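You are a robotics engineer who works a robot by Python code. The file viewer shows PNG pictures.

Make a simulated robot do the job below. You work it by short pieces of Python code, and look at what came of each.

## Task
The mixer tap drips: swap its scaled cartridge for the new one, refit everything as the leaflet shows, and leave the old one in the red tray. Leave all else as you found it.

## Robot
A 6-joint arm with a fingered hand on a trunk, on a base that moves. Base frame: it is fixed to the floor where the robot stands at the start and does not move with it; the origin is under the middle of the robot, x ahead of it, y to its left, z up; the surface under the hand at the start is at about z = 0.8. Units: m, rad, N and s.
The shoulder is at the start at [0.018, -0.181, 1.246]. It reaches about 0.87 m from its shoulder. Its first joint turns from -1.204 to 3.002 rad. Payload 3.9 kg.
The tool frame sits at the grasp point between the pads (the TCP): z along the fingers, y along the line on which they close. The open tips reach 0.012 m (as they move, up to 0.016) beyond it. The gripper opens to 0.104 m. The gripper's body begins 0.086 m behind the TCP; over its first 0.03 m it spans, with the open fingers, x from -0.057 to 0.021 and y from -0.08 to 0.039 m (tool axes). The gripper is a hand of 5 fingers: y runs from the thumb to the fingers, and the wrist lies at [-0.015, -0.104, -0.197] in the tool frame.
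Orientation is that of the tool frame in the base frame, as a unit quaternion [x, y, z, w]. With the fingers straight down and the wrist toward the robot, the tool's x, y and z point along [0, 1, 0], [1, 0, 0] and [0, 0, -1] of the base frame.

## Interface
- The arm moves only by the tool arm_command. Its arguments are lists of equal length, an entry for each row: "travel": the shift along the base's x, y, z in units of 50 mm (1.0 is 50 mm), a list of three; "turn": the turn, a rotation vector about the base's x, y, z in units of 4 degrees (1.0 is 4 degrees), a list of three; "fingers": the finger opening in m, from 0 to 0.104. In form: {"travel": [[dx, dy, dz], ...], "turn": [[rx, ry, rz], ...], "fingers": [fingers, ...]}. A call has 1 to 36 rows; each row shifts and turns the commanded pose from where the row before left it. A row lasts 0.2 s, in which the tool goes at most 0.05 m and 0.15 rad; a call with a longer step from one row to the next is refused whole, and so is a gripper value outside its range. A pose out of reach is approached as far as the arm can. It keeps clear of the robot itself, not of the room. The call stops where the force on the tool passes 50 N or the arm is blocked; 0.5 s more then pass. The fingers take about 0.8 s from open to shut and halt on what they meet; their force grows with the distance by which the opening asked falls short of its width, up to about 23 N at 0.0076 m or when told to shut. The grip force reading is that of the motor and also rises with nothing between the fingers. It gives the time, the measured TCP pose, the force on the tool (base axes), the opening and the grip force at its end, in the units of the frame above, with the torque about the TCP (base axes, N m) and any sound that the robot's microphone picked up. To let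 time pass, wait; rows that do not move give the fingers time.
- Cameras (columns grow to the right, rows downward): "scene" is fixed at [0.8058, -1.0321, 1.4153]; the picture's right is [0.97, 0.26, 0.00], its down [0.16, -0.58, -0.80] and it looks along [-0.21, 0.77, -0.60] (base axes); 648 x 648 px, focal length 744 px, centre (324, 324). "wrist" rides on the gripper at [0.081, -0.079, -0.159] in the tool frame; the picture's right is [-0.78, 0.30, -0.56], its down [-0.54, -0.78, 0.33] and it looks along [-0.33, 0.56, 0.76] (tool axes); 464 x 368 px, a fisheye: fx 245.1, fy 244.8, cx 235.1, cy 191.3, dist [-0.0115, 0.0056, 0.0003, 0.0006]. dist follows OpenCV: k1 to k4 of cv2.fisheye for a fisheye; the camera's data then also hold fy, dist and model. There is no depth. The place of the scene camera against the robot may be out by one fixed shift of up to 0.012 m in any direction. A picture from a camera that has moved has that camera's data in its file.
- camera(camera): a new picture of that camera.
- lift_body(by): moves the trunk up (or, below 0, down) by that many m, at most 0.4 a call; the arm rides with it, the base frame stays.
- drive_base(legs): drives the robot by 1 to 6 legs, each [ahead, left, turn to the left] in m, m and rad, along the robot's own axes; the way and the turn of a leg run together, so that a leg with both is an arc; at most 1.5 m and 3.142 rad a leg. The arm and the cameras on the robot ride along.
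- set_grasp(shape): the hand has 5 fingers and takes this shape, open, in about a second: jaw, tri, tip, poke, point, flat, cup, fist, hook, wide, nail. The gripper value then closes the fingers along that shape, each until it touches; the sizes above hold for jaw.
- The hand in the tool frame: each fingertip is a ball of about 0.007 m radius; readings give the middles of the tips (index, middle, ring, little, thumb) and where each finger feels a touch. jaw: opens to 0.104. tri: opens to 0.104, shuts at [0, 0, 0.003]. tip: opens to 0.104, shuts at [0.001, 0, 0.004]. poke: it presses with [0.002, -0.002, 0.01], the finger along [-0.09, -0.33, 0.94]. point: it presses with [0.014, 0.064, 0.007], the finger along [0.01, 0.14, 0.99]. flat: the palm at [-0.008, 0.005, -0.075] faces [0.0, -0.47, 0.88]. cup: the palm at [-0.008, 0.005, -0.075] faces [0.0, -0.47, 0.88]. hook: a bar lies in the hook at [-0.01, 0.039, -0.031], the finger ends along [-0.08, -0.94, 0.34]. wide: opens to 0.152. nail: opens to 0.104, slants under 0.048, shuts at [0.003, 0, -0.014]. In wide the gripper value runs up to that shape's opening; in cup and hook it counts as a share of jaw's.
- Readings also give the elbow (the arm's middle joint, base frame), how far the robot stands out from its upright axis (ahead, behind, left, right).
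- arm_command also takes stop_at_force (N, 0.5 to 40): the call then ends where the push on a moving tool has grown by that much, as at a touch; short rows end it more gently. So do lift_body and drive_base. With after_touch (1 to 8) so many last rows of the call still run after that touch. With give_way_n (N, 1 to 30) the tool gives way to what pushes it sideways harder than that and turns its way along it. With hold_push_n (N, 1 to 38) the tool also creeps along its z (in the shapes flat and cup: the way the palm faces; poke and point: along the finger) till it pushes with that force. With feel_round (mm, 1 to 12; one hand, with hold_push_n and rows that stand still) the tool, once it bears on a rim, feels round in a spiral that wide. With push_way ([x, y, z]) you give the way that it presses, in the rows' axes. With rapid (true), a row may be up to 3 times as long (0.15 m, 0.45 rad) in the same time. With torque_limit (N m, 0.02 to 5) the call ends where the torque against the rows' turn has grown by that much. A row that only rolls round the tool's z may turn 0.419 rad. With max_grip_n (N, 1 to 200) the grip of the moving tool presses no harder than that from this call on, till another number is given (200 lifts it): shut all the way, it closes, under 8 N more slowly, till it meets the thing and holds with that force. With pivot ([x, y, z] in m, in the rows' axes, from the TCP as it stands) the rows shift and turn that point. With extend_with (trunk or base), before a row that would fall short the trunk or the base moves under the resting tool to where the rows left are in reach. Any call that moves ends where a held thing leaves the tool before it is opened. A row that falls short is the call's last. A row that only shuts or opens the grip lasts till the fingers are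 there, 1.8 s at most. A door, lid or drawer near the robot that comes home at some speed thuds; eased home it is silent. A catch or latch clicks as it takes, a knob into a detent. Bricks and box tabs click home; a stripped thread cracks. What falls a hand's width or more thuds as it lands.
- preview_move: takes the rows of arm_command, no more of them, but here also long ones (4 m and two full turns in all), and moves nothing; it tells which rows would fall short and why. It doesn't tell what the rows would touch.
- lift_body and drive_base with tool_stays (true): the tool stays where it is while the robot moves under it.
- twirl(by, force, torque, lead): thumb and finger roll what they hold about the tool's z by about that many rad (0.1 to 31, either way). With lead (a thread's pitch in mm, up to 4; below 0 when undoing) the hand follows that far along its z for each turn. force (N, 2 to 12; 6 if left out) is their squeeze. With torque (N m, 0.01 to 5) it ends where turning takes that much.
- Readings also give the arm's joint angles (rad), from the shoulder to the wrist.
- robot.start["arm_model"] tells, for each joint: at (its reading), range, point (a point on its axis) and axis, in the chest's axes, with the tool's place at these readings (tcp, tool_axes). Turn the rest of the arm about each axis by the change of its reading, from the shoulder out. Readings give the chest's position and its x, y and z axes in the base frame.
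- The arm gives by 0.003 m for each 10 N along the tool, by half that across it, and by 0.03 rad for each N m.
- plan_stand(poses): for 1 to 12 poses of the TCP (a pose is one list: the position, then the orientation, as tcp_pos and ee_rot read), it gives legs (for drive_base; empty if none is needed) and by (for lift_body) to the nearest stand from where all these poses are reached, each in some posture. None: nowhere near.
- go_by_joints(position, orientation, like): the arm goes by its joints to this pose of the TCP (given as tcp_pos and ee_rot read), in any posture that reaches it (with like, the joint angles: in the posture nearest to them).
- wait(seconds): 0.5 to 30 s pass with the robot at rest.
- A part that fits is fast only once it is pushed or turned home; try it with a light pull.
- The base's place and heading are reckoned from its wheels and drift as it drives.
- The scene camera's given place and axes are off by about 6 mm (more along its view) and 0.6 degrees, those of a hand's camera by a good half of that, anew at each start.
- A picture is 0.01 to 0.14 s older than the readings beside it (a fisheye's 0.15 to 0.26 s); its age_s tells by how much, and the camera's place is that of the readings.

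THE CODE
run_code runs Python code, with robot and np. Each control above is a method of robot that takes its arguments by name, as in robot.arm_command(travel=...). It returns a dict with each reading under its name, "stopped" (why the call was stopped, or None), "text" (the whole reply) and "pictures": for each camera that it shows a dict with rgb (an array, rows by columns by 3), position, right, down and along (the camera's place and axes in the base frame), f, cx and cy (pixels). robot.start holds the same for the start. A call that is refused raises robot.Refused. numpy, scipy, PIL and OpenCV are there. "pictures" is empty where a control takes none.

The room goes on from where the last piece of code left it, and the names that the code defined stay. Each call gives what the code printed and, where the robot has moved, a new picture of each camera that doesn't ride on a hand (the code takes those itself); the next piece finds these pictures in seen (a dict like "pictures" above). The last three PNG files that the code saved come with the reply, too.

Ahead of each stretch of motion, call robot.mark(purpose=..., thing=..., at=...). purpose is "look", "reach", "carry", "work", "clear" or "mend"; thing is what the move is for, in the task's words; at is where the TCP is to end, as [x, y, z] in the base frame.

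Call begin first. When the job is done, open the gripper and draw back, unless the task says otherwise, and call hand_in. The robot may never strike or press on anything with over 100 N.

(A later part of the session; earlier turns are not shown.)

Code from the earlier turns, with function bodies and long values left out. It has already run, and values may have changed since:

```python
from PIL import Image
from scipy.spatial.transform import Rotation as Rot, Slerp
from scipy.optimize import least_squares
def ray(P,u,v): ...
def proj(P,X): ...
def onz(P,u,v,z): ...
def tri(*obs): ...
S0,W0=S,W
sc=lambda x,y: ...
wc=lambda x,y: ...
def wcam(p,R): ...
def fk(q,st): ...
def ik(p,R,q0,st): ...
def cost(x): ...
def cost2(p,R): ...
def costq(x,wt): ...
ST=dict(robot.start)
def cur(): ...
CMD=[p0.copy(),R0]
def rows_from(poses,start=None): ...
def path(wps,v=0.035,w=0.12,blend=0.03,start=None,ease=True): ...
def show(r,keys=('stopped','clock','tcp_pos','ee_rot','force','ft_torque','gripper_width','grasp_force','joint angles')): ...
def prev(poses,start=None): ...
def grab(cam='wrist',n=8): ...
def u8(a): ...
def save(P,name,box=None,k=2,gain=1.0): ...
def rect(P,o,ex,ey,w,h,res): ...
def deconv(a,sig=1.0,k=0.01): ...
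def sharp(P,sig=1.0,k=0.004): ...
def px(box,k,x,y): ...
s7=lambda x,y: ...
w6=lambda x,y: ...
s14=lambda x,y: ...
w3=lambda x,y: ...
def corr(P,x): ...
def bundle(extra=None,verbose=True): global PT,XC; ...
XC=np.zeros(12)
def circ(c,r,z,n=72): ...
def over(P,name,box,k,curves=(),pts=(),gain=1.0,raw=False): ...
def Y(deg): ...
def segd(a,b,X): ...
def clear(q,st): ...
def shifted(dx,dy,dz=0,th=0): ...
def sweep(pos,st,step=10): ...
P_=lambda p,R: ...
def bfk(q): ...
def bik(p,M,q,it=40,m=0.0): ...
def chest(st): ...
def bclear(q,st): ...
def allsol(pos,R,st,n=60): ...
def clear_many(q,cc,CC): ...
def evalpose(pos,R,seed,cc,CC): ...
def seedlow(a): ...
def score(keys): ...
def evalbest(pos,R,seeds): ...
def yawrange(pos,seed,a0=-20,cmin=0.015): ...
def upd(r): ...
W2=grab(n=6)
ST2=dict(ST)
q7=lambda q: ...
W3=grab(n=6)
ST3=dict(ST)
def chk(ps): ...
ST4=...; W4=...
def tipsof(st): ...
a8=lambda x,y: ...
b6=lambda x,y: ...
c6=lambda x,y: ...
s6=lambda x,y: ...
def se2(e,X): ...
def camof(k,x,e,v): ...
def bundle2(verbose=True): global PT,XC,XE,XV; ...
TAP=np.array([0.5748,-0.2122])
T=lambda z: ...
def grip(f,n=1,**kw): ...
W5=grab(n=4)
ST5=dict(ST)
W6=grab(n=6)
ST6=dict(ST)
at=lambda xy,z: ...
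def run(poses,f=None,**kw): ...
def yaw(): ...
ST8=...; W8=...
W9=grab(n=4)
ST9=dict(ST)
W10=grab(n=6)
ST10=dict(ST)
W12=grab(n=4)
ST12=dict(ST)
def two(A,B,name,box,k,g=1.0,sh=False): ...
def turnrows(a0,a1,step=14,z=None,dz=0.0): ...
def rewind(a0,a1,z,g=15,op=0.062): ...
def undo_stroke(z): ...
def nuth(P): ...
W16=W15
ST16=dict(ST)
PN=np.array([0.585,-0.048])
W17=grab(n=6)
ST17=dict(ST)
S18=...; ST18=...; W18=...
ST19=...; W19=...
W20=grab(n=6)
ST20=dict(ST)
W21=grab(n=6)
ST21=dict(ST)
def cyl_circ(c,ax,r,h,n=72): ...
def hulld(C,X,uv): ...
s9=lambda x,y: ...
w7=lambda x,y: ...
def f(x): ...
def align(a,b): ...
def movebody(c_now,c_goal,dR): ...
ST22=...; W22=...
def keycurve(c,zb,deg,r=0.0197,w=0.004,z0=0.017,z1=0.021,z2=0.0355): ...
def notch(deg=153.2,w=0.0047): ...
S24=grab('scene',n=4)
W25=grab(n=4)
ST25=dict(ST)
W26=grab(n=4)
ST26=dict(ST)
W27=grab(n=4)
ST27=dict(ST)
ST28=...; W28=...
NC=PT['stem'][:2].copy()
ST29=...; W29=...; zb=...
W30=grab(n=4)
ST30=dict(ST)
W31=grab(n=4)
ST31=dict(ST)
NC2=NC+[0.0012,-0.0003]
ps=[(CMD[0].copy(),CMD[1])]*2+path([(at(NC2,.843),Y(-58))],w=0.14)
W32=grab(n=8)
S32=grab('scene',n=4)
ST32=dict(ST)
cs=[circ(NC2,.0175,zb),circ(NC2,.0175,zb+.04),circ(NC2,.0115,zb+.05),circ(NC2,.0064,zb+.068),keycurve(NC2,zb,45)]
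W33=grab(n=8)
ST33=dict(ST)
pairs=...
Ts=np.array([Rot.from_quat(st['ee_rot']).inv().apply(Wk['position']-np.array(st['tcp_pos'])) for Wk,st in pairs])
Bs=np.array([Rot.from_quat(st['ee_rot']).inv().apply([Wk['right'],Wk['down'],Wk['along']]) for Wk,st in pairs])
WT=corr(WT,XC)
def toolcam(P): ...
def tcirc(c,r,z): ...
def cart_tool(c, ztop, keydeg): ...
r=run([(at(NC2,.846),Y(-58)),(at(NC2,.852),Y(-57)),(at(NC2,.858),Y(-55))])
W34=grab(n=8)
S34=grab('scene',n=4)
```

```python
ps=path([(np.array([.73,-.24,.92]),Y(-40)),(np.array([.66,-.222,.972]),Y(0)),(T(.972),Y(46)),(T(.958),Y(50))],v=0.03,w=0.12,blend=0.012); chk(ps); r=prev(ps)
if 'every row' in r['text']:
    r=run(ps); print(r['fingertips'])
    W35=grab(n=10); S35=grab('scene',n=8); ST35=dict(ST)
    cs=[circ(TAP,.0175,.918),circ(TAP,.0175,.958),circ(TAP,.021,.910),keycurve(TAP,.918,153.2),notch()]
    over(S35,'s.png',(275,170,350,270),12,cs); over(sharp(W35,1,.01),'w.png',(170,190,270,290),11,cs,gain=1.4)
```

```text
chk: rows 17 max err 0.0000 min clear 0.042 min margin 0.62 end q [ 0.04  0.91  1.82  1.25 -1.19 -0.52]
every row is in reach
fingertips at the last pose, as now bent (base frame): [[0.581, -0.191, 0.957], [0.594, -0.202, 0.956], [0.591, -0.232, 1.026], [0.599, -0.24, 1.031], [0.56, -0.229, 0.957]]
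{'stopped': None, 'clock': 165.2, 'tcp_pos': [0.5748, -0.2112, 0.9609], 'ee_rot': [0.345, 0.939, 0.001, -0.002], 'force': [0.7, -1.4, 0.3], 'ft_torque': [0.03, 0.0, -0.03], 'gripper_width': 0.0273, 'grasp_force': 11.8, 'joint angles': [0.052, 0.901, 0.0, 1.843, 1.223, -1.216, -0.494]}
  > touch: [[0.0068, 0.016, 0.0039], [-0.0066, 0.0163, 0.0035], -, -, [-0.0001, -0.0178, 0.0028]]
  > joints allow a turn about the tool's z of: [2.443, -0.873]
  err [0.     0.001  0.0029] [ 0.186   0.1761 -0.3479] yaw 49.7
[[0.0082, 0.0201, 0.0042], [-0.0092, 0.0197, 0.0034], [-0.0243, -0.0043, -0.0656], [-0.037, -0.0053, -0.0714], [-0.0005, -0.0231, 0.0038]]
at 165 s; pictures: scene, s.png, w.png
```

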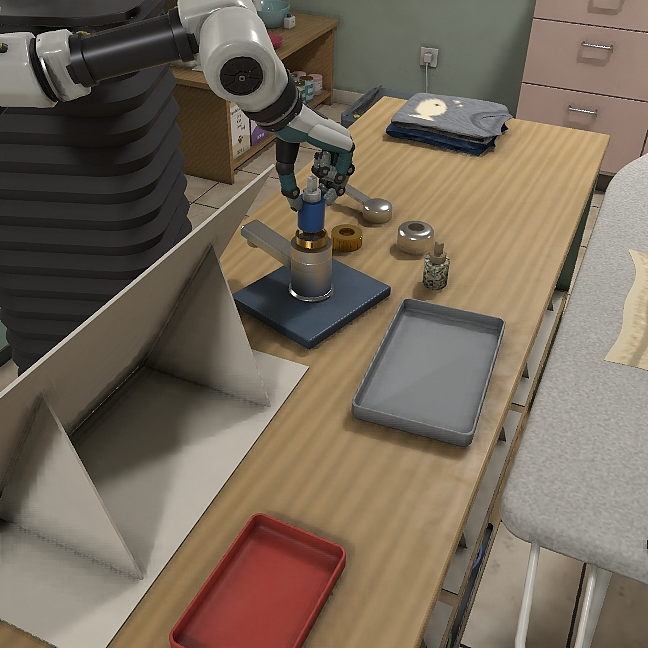

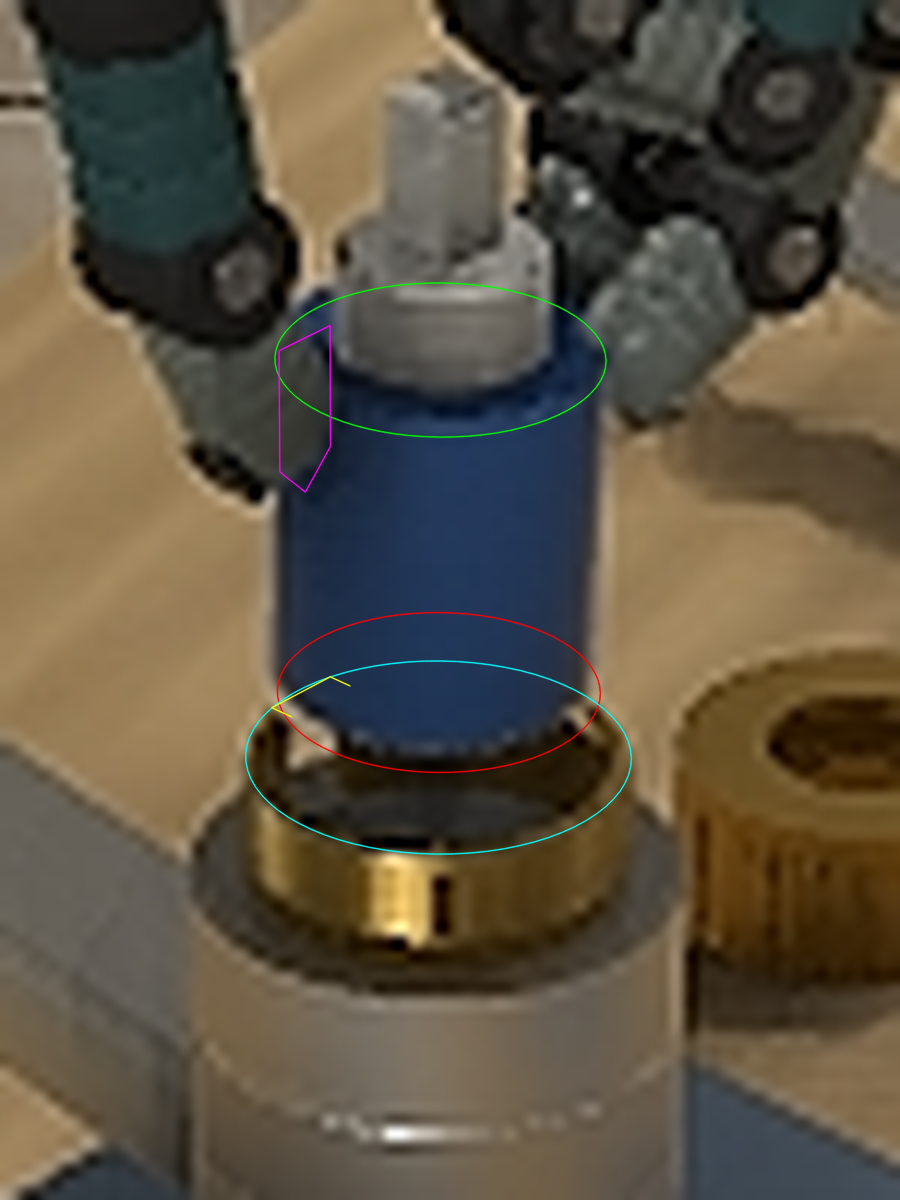

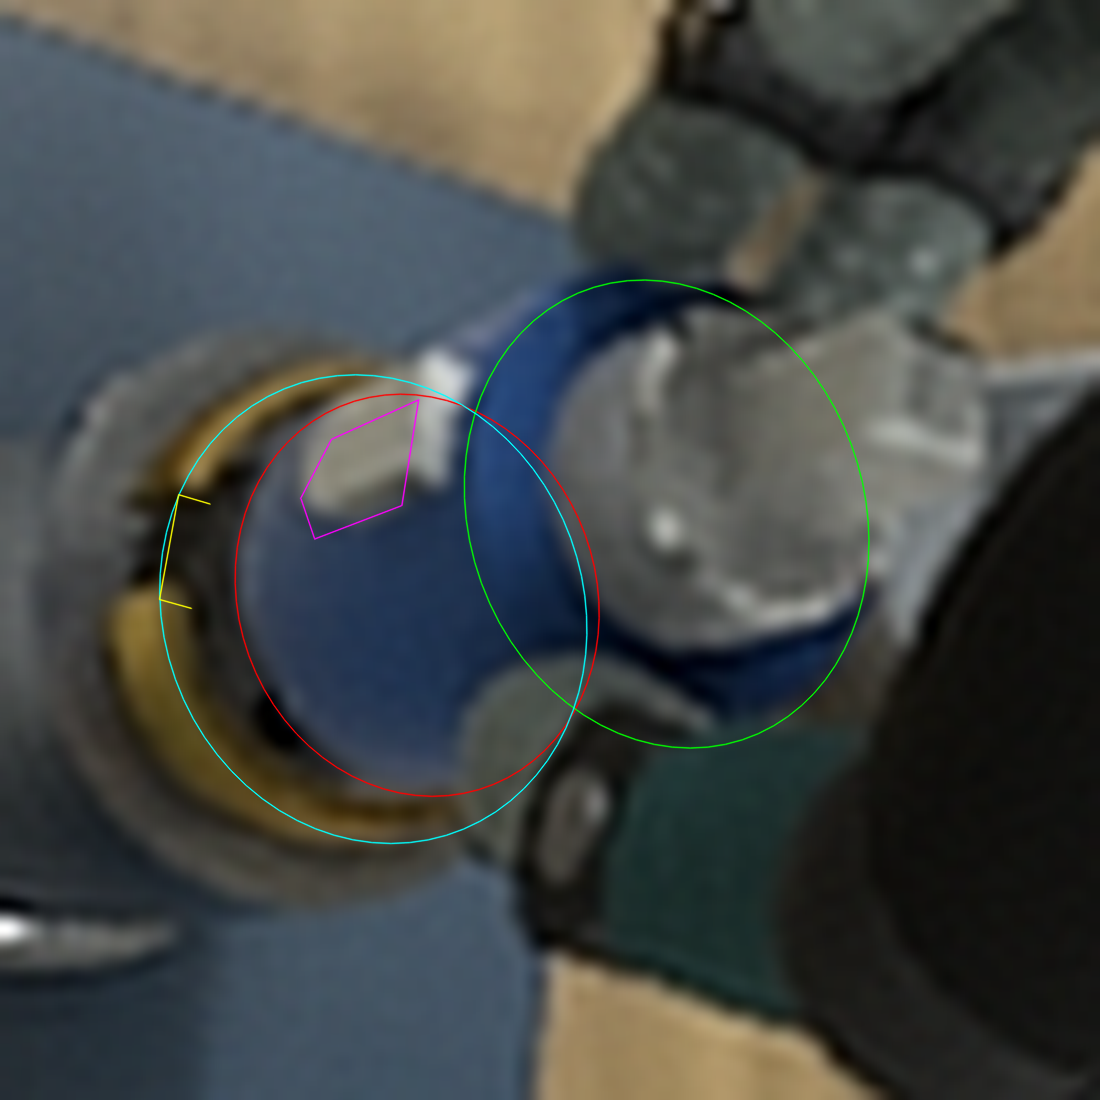

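```python
robot.mark(purpose='work',thing='new cartridge',at=T(.92).tolist())
o=np.array([.0004,0,0])
r=run([(T(z)+o,Y(52)) for z in np.linspace(.958,.919,12)[1:]],stop_at_force=4); print(r['fingertips'])
W36=grab(n=6); S36=grab('scene',n=6); ST36=dict(ST)
cs=[circ(TAP,.0175,.919),circ(TAP,.021,.910),circ(TAP,.0115,.929),circ(TAP,.0064,.947),notch()]
over(S36,'s.png',(275,180,350,270),12,cs); over(sharp(W36,1,.01),'w.png',(170,190,270,290),11,[notch()],gain=1.4);
```

```text
{'stopped': None, 'clock': 167.8, 'tcp_pos': [0.5763, -0.2121, 0.9224], 'ee_rot': [0.329, 0.944, -0.001, -0.001], 'force': [0.1, 0.2, -1.1], 'ft_torque': [-0.01, 0.0, 0.01], 'gripper_width': 0.0273, 'grasp_force': 11.9, 'joint angles': [0.068, 0.806, 0.0, 1.747, 1.189, -1.227, -0.625]}
  > touch: [[0.0065, 0.0147, 0.0044], [-0.0067, 0.0153, 0.0038], -, -, [0.0005, -0.0177, 0.0027]]
  > joints allow a turn about the tool's z of: [2.793, -1.047]
  err [0.0011 0.0001 0.0034] [-0.0711  0.1457 -0.4286] yaw 51.6
[[0.0082, 0.0201, 0.0042], [-0.0092, 0.0197, 0.0034], [-0.0243, -0.0043, -0.0656], [-0.037, -0.0053, -0.0714], [-0.0005, -0.0231, 0.0038]]
at 168 s; pictures: scene, s.png, w.png
```

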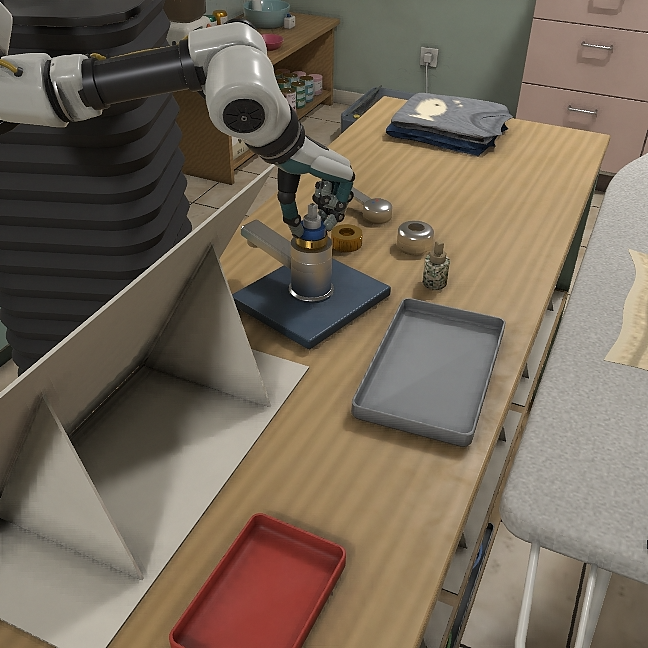

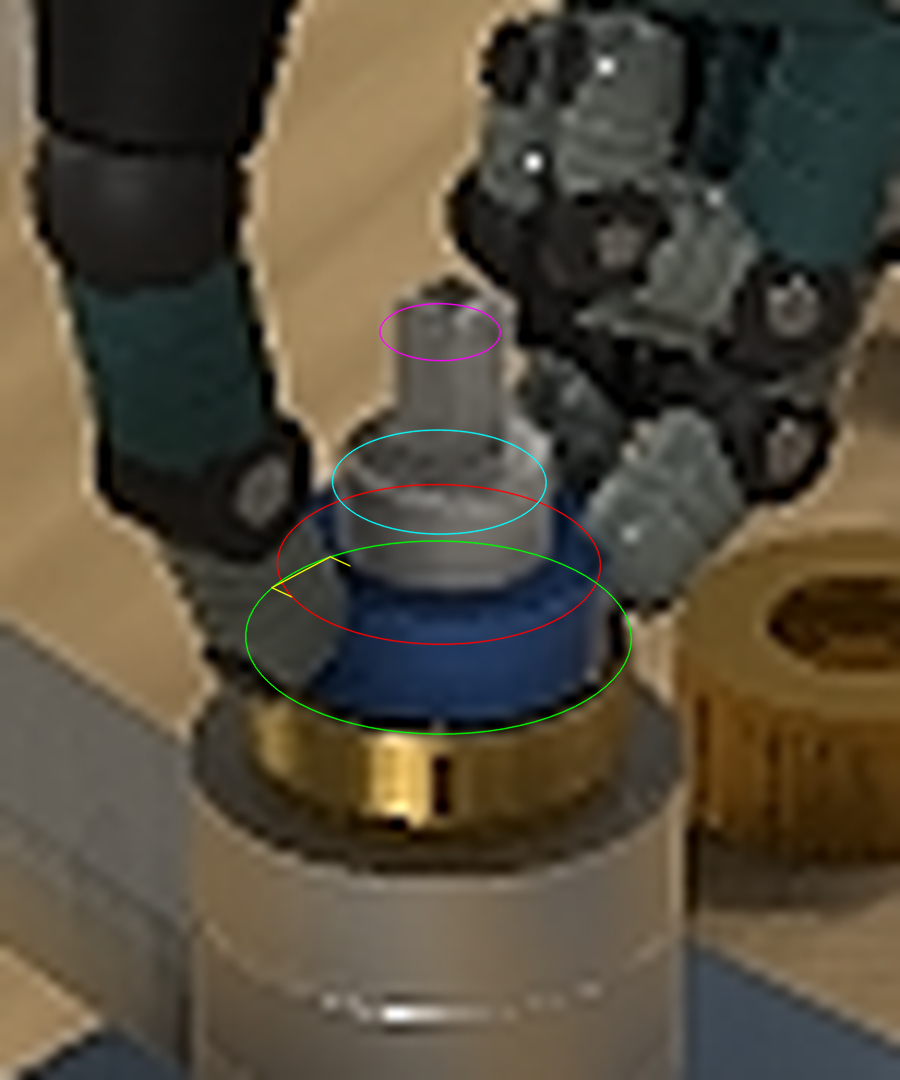

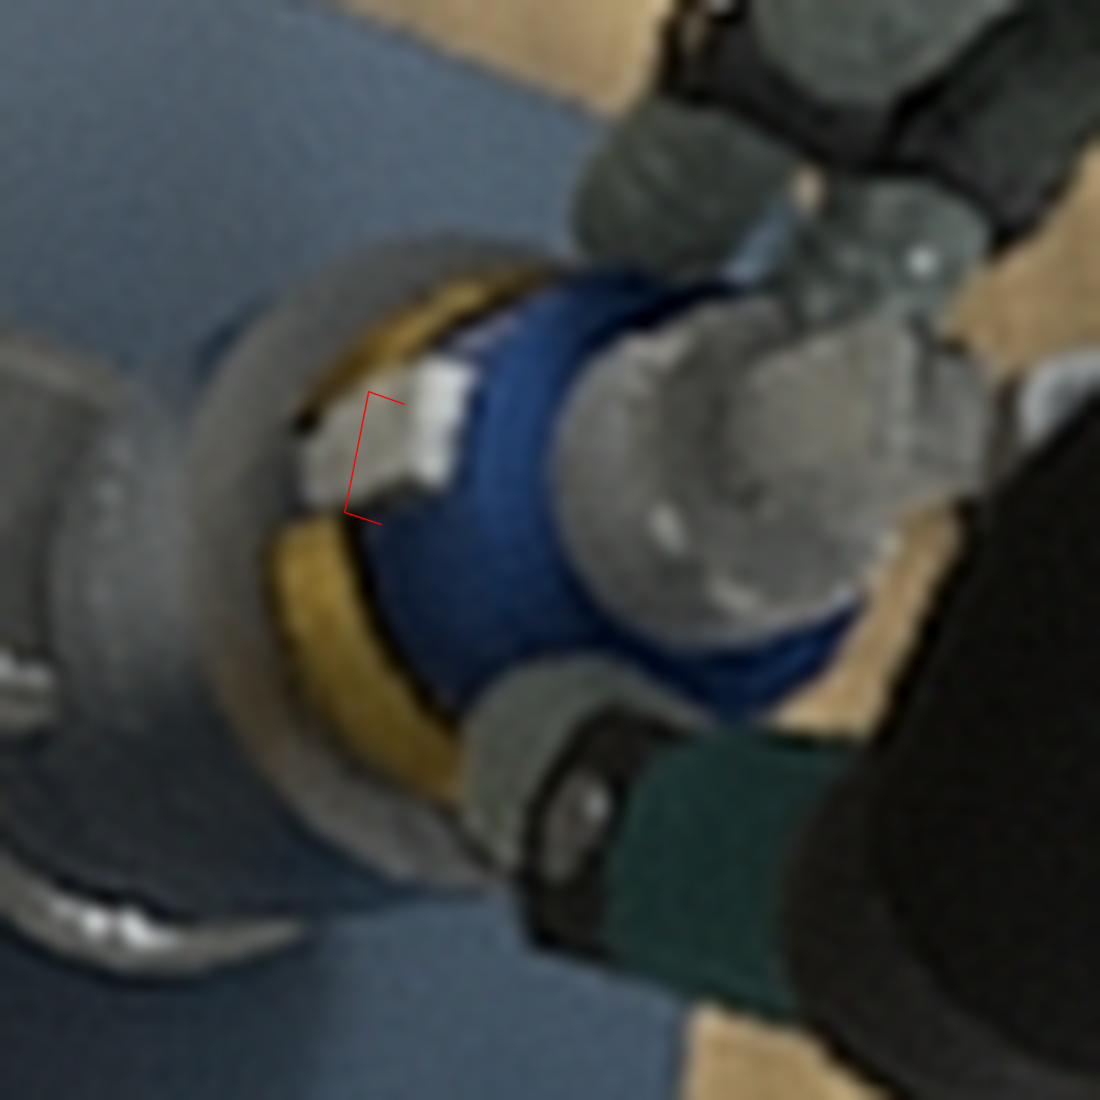

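```python
CMD[0]=CMD[0]+[0.0002,0.0,0.0028]
p=CMD[0].copy()
r=run([(p-[0,0,d],Y(52)) for d in (.0015,.003,.0045,.006)],stop_at_force=5)
robot.mark(purpose='clear',thing='new cartridge',at=T(.98).tolist())
r=run([(CMD[0].copy(),CMD[1])]*1,f=[0.05])
W37=grab(n=6); S37=grab('scene',n=8); ST37=dict(ST)
a=over(S24,None,(285,195,340,265),12,cs[:4]); b=over(S37,None,(285,195,340,265),12,cs[:4]); Image.fromarray(np.hstack([a,b])).save('s.png')
two(W25,W37,'w.png',(170,180,280,290),6,1.4,True)
```

```text
{'stopped': None, 'clock': 168.8, 'tcp_pos': [0.5754, -0.212, 0.9187], 'ee_rot': [0.327, 0.945, 0.001, -0.001], 'force': [0.4, 0.3, 4.3], 'ft_torque': [0.03, -0.07, -0.02], 'gripper_width': 0.0281, 'grasp_force': 11.7, 'joint angles': [0.068, 0.799, 0.0, 1.74, 1.185, -1.22, -0.635]}
  > touch: [[0.0072, 0.0142, 0.0036], [-0.0079, 0.0147, 0.0055], -, -, [-0.0003, -0.018, 0.0028]]
  > joints allow a turn about the tool's z of: [2.793, -1.047]
  err [0.     0.0002 0.0029] [ 0.1457  0.071  -0.1745] yaw 51.8
{'stopped': None, 'clock': 171.2, 'tcp_pos': [0.5758, -0.2122, 0.9185], 'ee_rot': [0.327, 0.945, 0.002, -0.001], 'force': [0.5, -0.2, 0.4], 'ft_torque': [-0.01, 0.03, 0.0], 'gripper_width': 0.0499, 'grasp_force': 0.1, 'joint angles': [0.066, 0.799, 0.0, 1.74, 1.185, -1.22, -0.635]}
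  > mean force: [-0.16, 0.02, 0.19]
  > joints allow a turn about the tool's z of: [2.793, -1.047]
  err [0.0004 0.     0.0027] [ 0.254   0.0337 -0.1745] yaw 51.8
at 171 s; pictures: scene, s.png, w.png
```

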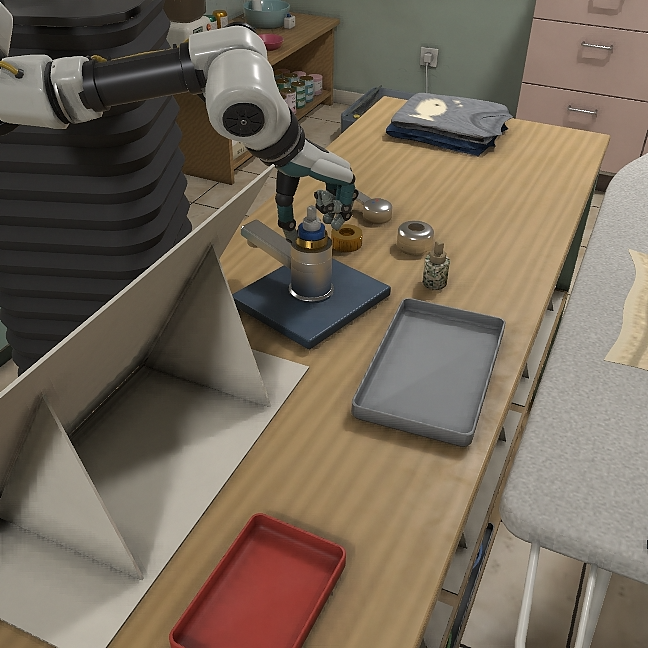

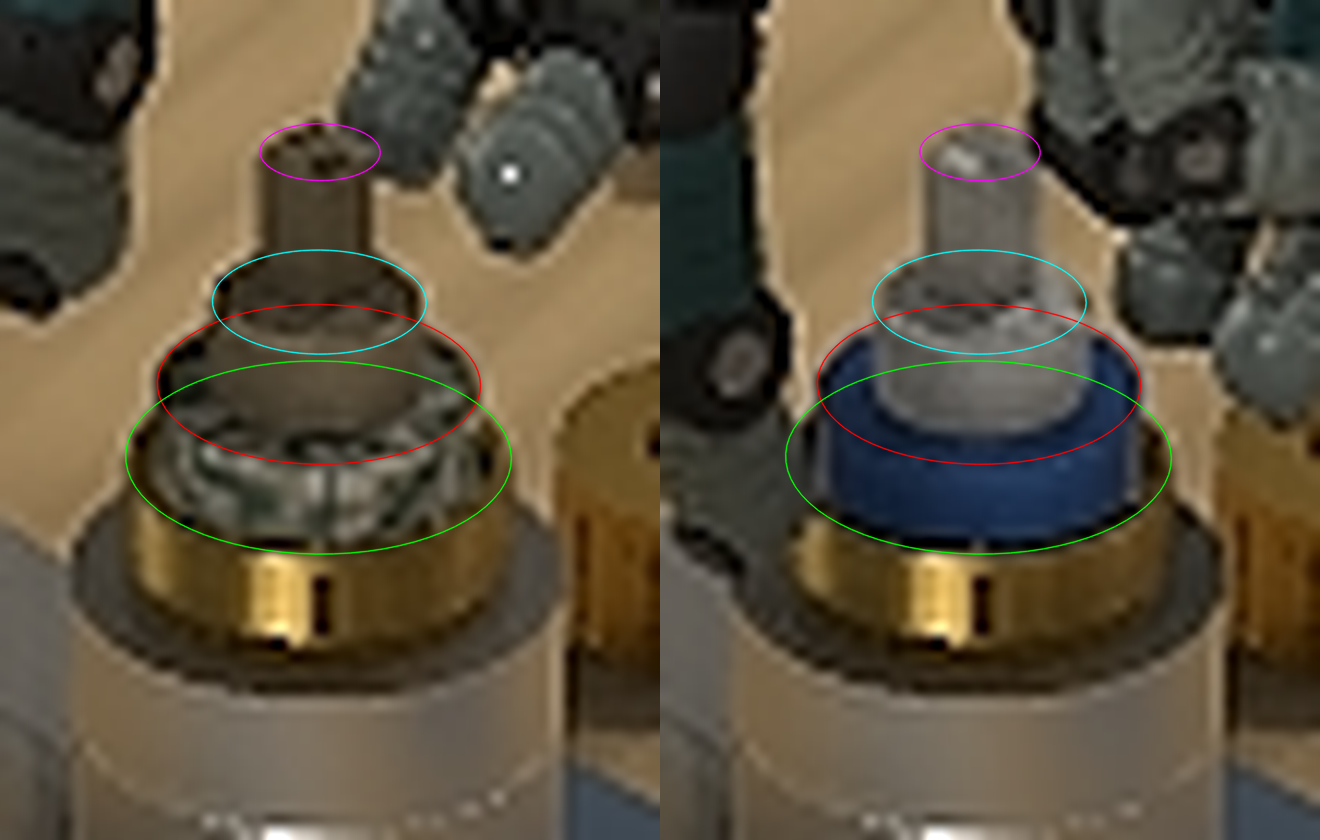

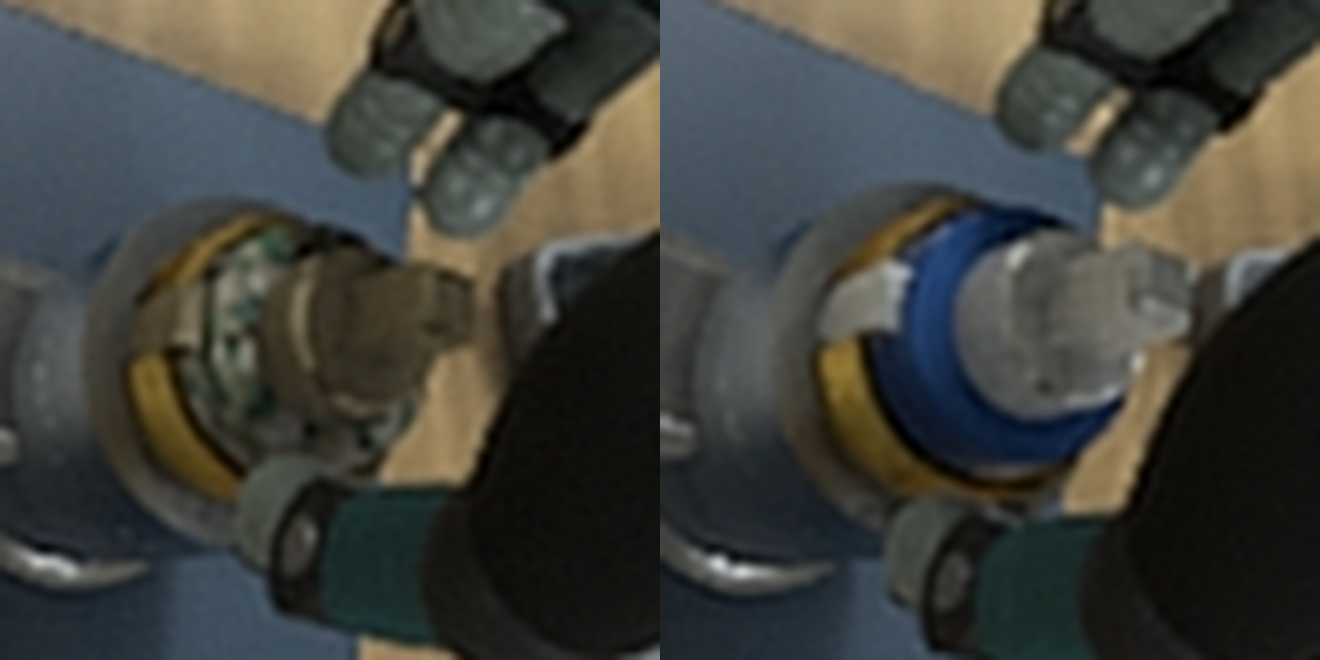

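```python
CMD[:]=[np.array([.5754,-.2121,.9182]),Y(51.9)]
robot.mark(purpose='reach',thing='brass nut',at=at(PN,.818).tolist())
ps=path([(T(.98),Y(50)),(np.array([.578,-.135,.975]),Y(45)),(at(PN,.885),Y(45)),(at(PN,.818),Y(45))],v=0.038,blend=0.018); chk(ps); print(np.array([p for p,R in ps])); r=prev(ps)
if 'every row' in r['text']:
    n=len(ps); r=run(ps,f=np.interp(np.arange(n),[0,3],[.052,.066])); print(r['fingertips'])
    W38=grab(n=4); S38=grab('scene',n=4)
    two(W18,W38,'w.png',(160,170,290,300),6,1.4,True); two(S18,S38,'s.png',(315,190,395,270),8)
```

```text
chk: rows 10 max err 0.0000 min clear 0.032 min margin 0.56 end q [ 0.16  0.16  1.58  0.54 -1.21 -0.64]
[[ 0.5752 -0.2121  0.935 ]
 [ 0.575  -0.2103  0.9702]
 [ 0.576  -0.1828  0.9781]
 [ 0.5776 -0.146   0.975 ]
 [ 0.5795 -0.1166  0.9559]
 [ 0.5816 -0.0907  0.9292]
 [ 0.5836 -0.0649  0.9024]
 [ 0.585  -0.0484  0.8719]
 [ 0.585  -0.048   0.8348]
 [ 0.585  -0.048   0.818 ]]
every row is in reach
fingertips at the last pose, as now bent (base frame): [[0.601, -0.019, 0.812], [0.614, -0.031, 0.812], [0.598, -0.07, 0.873], [0.604, -0.079, 0.878], [0.561, -0.071, 0.813]]
{'stopped': None, 'clock': 173.7, 'tcp_pos': [0.5848, -0.0485, 0.8155], 'ee_rot': [0.382, 0.924, 0.001, 0.0], 'force': [0.0, -0.2, 0.3], 'ft_torque': [0.01, -0.01, -0.03], 'gripper_width': 0.0644, 'grasp_force': 0.0, 'joint angles': [0.152, 0.154, 0.0, 1.592, 0.529, -1.21, -0.646]}
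  > joints allow a turn about the tool's z of: [0.698, -1.745]
  err [-0.0002 -0.0005 -0.0025] [ 0.1059 -0.0439  0.0776] yaw 45.1
[[0.0078, 0.0389, 0.0036], [-0.0071, 0.0396, 0.0043], [-0.0253, -0.0064, -0.0562], [-0.0362, -0.0079, -0.0613], [0.0004, -0.0408, 0.003]]
at 174 s; pictures: scene, w.png, s.png
```

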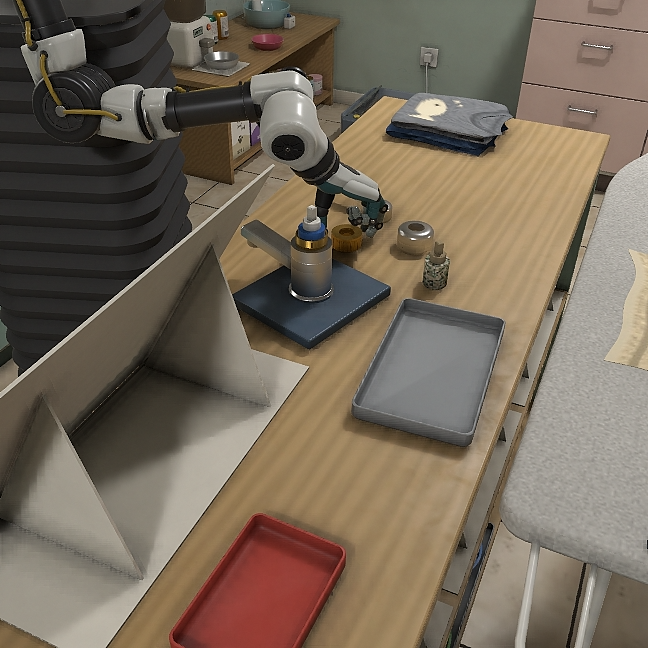

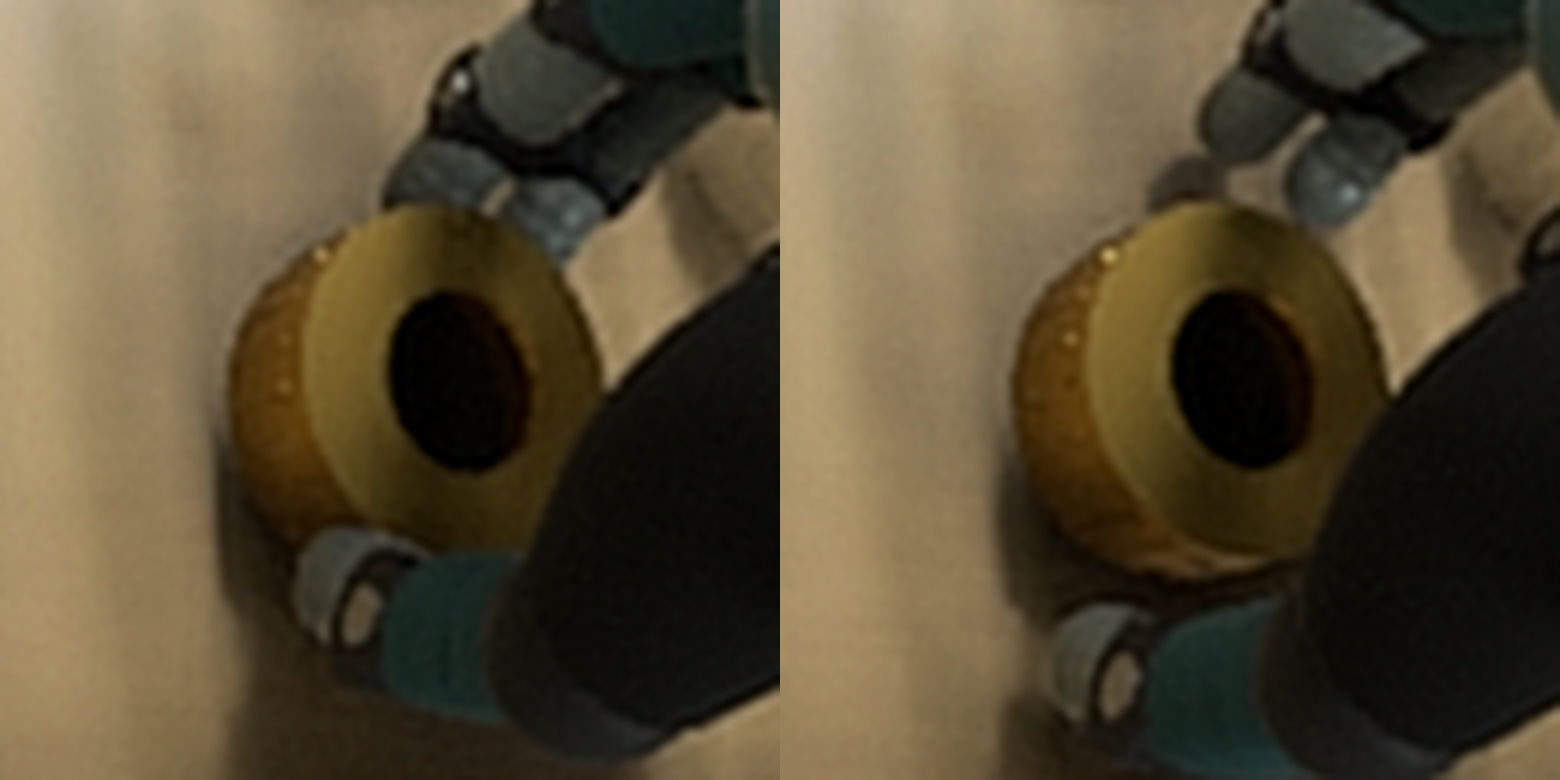

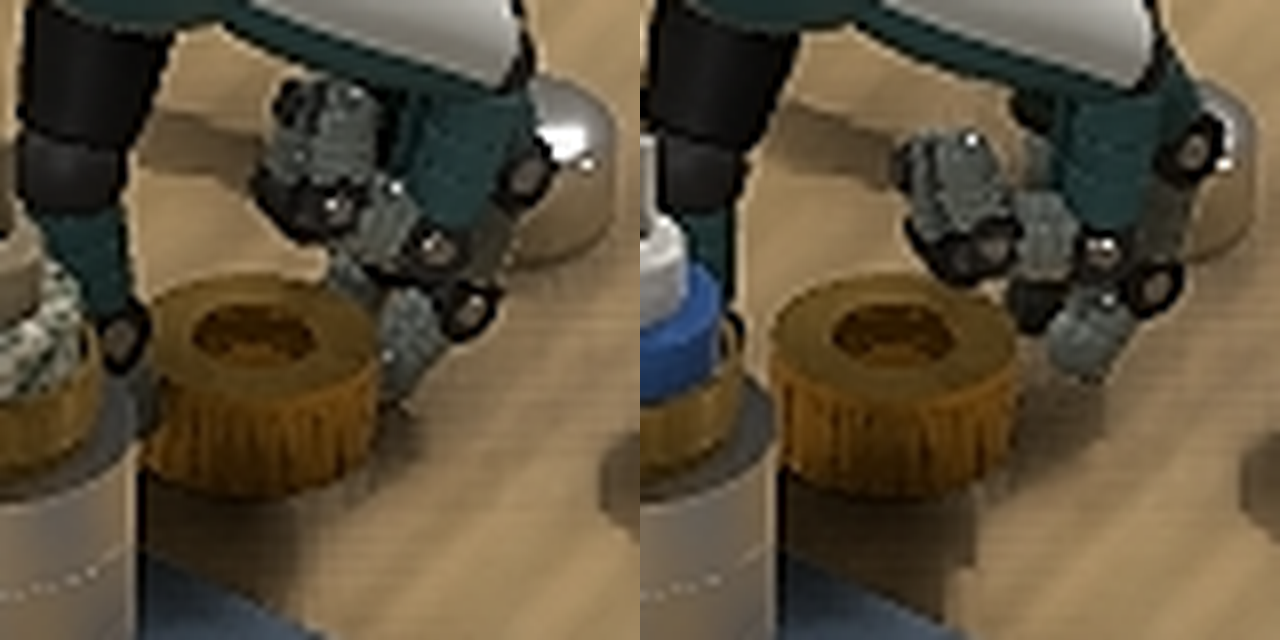

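```python
r=grip(0.0,2,max_grip_n=15)
robot.mark(purpose='carry',thing='brass nut',at=T(.92).tolist())
ps=path([(at(PN,.895),Y(45)),(np.array([.578,-.135,.978]),Y(45)),(T(.982),Y(45)),(T(.944),Y(45))],v=0.036,blend=0.016); chk(ps); print(np.array([p for p,R in ps]))
ps=ps[:-1]+[(T(.952),Y(45)),(T(.944),Y(45))] if ps[-2][0][2]>0.953 else ps
r=run(ps); print(r['fingertips'])
W39=grab(n=6); S39=grab('scene',n=6); ST39=dict(ST)
cs=[circ(TAP,.024,.928),circ(TAP,.024,.950),circ(TAP,.021,.910),circ(TAP,.0064,.947)]
over(S39,'s.png',(275,180,350,270),12,cs); over(sharp(W39,1,.01),'w.png',(170,190,280,290),10,cs,gain=1.4);
```

```text
{'stopped': None, 'clock': 175.7, 'tcp_pos': [0.5848, -0.0488, 0.8158], 'ee_rot': [0.382, 0.924, 0.001, 0.0], 'force': [-0.4, 0.6, -0.2], 'ft_torque': [0.0, 0.0, -0.03], 'gripper_width': 0.0395, 'grasp_force': 10.1, 'joint angles': [0.152, 0.155, 0.0, 1.592, 0.529, -1.21, -0.644]}
  > mean force: [-0.17, 0.07, -0.07]
  > touch: [[0.008, 0.0219, 0.0041], [-0.0074, 0.0222, 0.0038], -, -, [-0.0029, -0.024, 0.003]]
  > joints allow a turn about the tool's z of: [0.698, -1.745]
  err [-0.0002 -0.0008 -0.0022] [ 0.1059 -0.0439  0.0776] yaw 45.1
  tips [[0.0086, 0.0258, 0.0034], [-0.008, 0.0267, 0.0038], [-0.0255, -0.0074, -0.0622], [-0.0357, -0.0077, -0.067], [-0.0001, -0.0295, 0.0025]]
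chk: rows 10 max err 0.0000 min clear 0.041 min margin 0.55 end q [ 0.02  0.87  1.82  1.16 -1.16 -0.45]
[[ 0.585  -0.048   0.8338]
 [ 0.585  -0.048   0.869 ]
 [ 0.5844 -0.0554  0.9009]
 [ 0.5824 -0.08    0.9255]
 [ 0.5804 -0.1054  0.9497]
 [ 0.5784 -0.1313  0.9726]
 [ 0.5768 -0.1642  0.9795]
 [ 0.5754 -0.1989  0.981 ]
 [ 0.5748 -0.2122  0.9598]
 [ 0.5748 -0.2122  0.944 ]]
{'stopped': None, 'clock': 178.4, 'tcp_pos': [0.5742, -0.2122, 0.9418], 'ee_rot': [0.382, 0.924, 0.001, 0.0], 'force': [-0.3, 0.7, -0.7], 'ft_torque': [-0.01, -0.02, -0.01], 'gripper_width': 0.04, 'grasp_force': 12.0, 'joint angles': [0.017, 0.862, 0.0, 1.84, 1.141, -1.164, -0.435]}
  > touch: [[0.0078, 0.0206, 0.0034], [-0.0082, 0.0223, 0.004], -, -, [-0.0014, -0.0233, 0.0023]]
  > joints allow a turn about the tool's z of: [2.443, -1.047]
  err [-0.0006  0.     -0.0022] [ 0.1059 -0.0439  0.0776] yaw 45.1
[[0.0086, 0.0258, 0.0034], [-0.0087, 0.0266, 0.0044], [-0.0263, -0.005, -0.0654], [-0.0365, -0.0052, -0.0702], [-0.0001, -0.0295, 0.0025]]
at 178 s; pictures: scene, s.png, w.png
```

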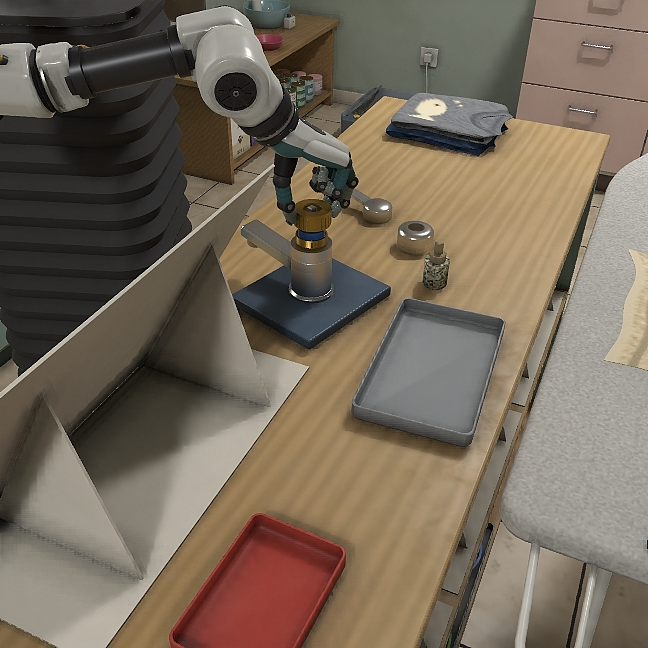

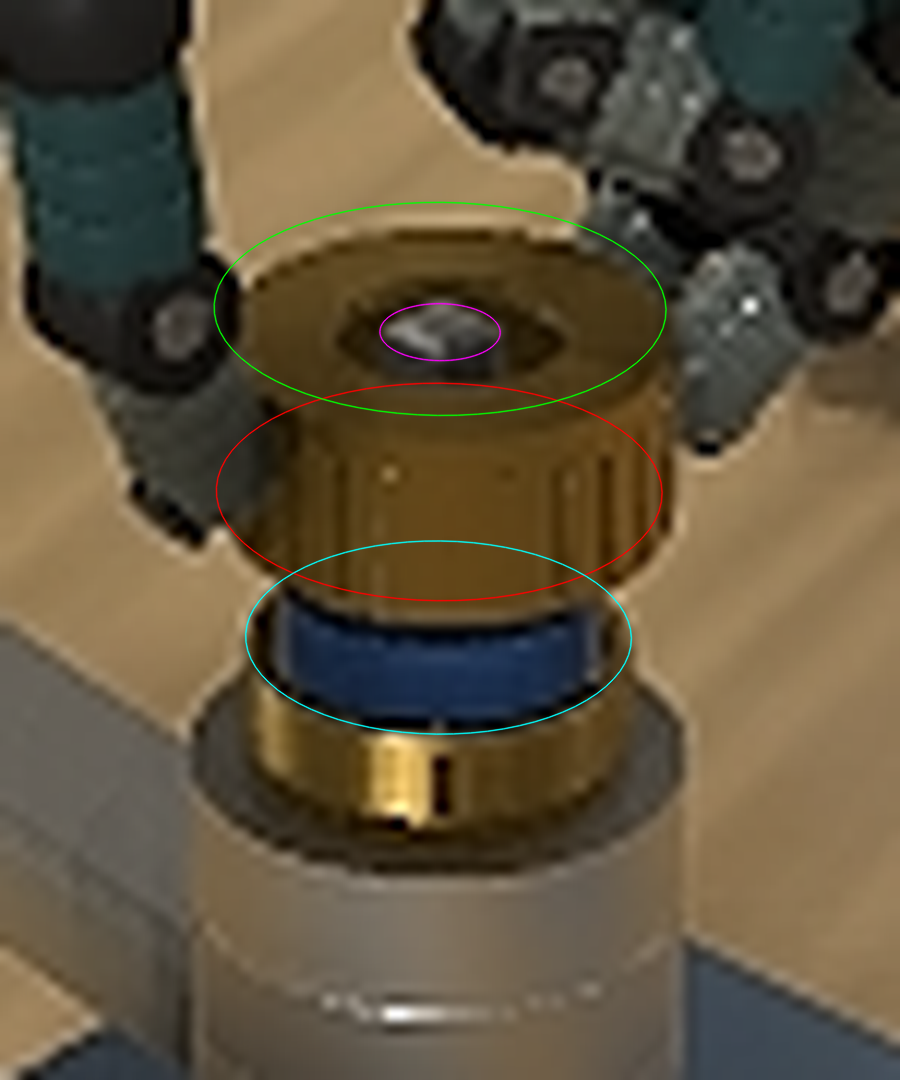

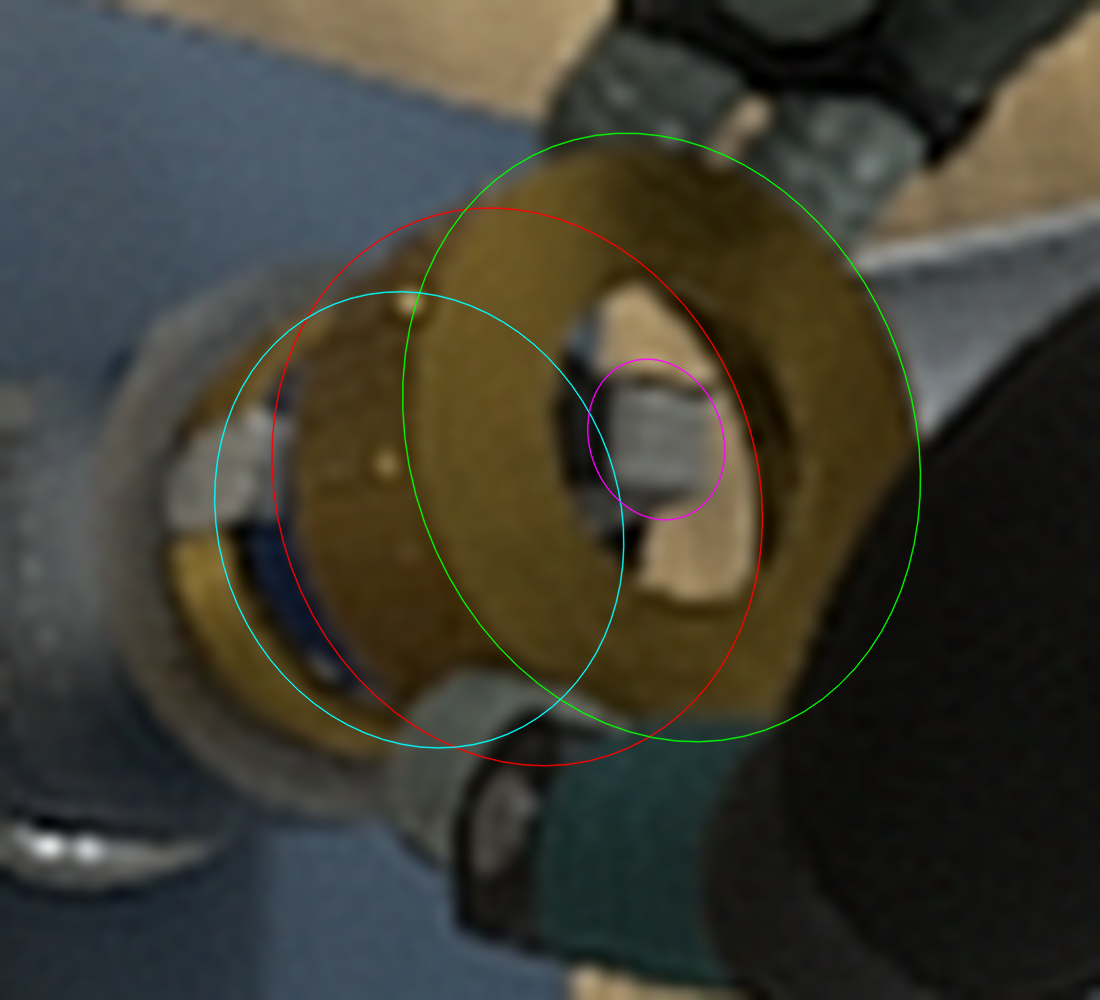

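```python
def offset(X,Sx,ds,Wx,dw):
    CS,CW=corr(Sx,XC),corr(Wx,XC)
    f=lambda d:np.r_[proj(CS,X+d)-proj(CS,X)-ds,proj(CW,X+d)-proj(CW,X)-dw]
    s=least_squares(f,np.zeros(3),x_scale=.001); print('offset',s.x,s.fun.round(2)); return s.x
d=offset(T(.950),S39,np.array([11,25])/12,W39,np.array([9,17])/10)
```

```text
offset [ 0.0017 -0.0015 -0.0019] [ 0.02 -0.02 -0.01  0.01]
at 178 s; pictures: none, as the robot has not moved
```

```python
# re-base my record of the commanded pose on what the pictures show
CMD[0]=T(.9425)+[.0014,-.0012,0]
robot.mark(purpose='work',thing='brass nut',at=T(.92).tolist())
r=run([(T(z),Y(45)) for z in np.linspace(.9425,.915,10)[1:]],stop_at_force=4); print(r['fingertips'])
W40=grab(n=6); S40=grab('scene',n=6); ST40=dict(ST)
cs=[circ(TAP,.024,.9035),circ(TAP,.024,.9265),circ(TAP,.0115,.929)]
over(S40,'s.png',(275,180,350,270),12,cs); over(sharp(W40,1,.01),'w.png',(170,190,280,290),10,cs,gain=1.4);
```

```text
{'stopped': "stopped in row 9: the force on the tool changed by as much as was asked; the commanded pose now lies on the row's line, as far along as the tool got", 'clock': 180.8, 'tcp_pos': [0.5723, -0.2105, 0.9206], 'ee_rot': [0.382, 0.924, 0.001, 0.0], 'force': [0.1, 0.3, -0.3], 'ft_torque': [0.02, 0.01, -0.01], 'gripper_width': 0.0406, 'grasp_force': 13.6, 'joint angles': [0.014, 0.806, 0.0, 1.801, 1.105, -1.157, -0.48]}
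  > touch: [[0.0072, 0.0214, 0.0035], [-0.0073, 0.0218, 0.0041], -, -, [-0.0018, -0.0245, 0.0024]]
  > joints allow a turn about the tool's z of: [2.618, -1.047]
  > stopped in row 9: the force on the tool changed by as much as was asked; the commanded pose now lies on the row's line, as far along as the tool got
  err [-0.0025  0.0017  0.0056] [ 0.1059 -0.0439  0.0776] yaw 45.1
[[0.0078, 0.025, 0.0038], [-0.0079, 0.0271, 0.0044], [-0.0263, -0.005, -0.0654], [-0.0365, -0.0052, -0.0702], [-0.0001, -0.0295, 0.0025]]
at 181 s; pictures: scene, s.png, w.png
```

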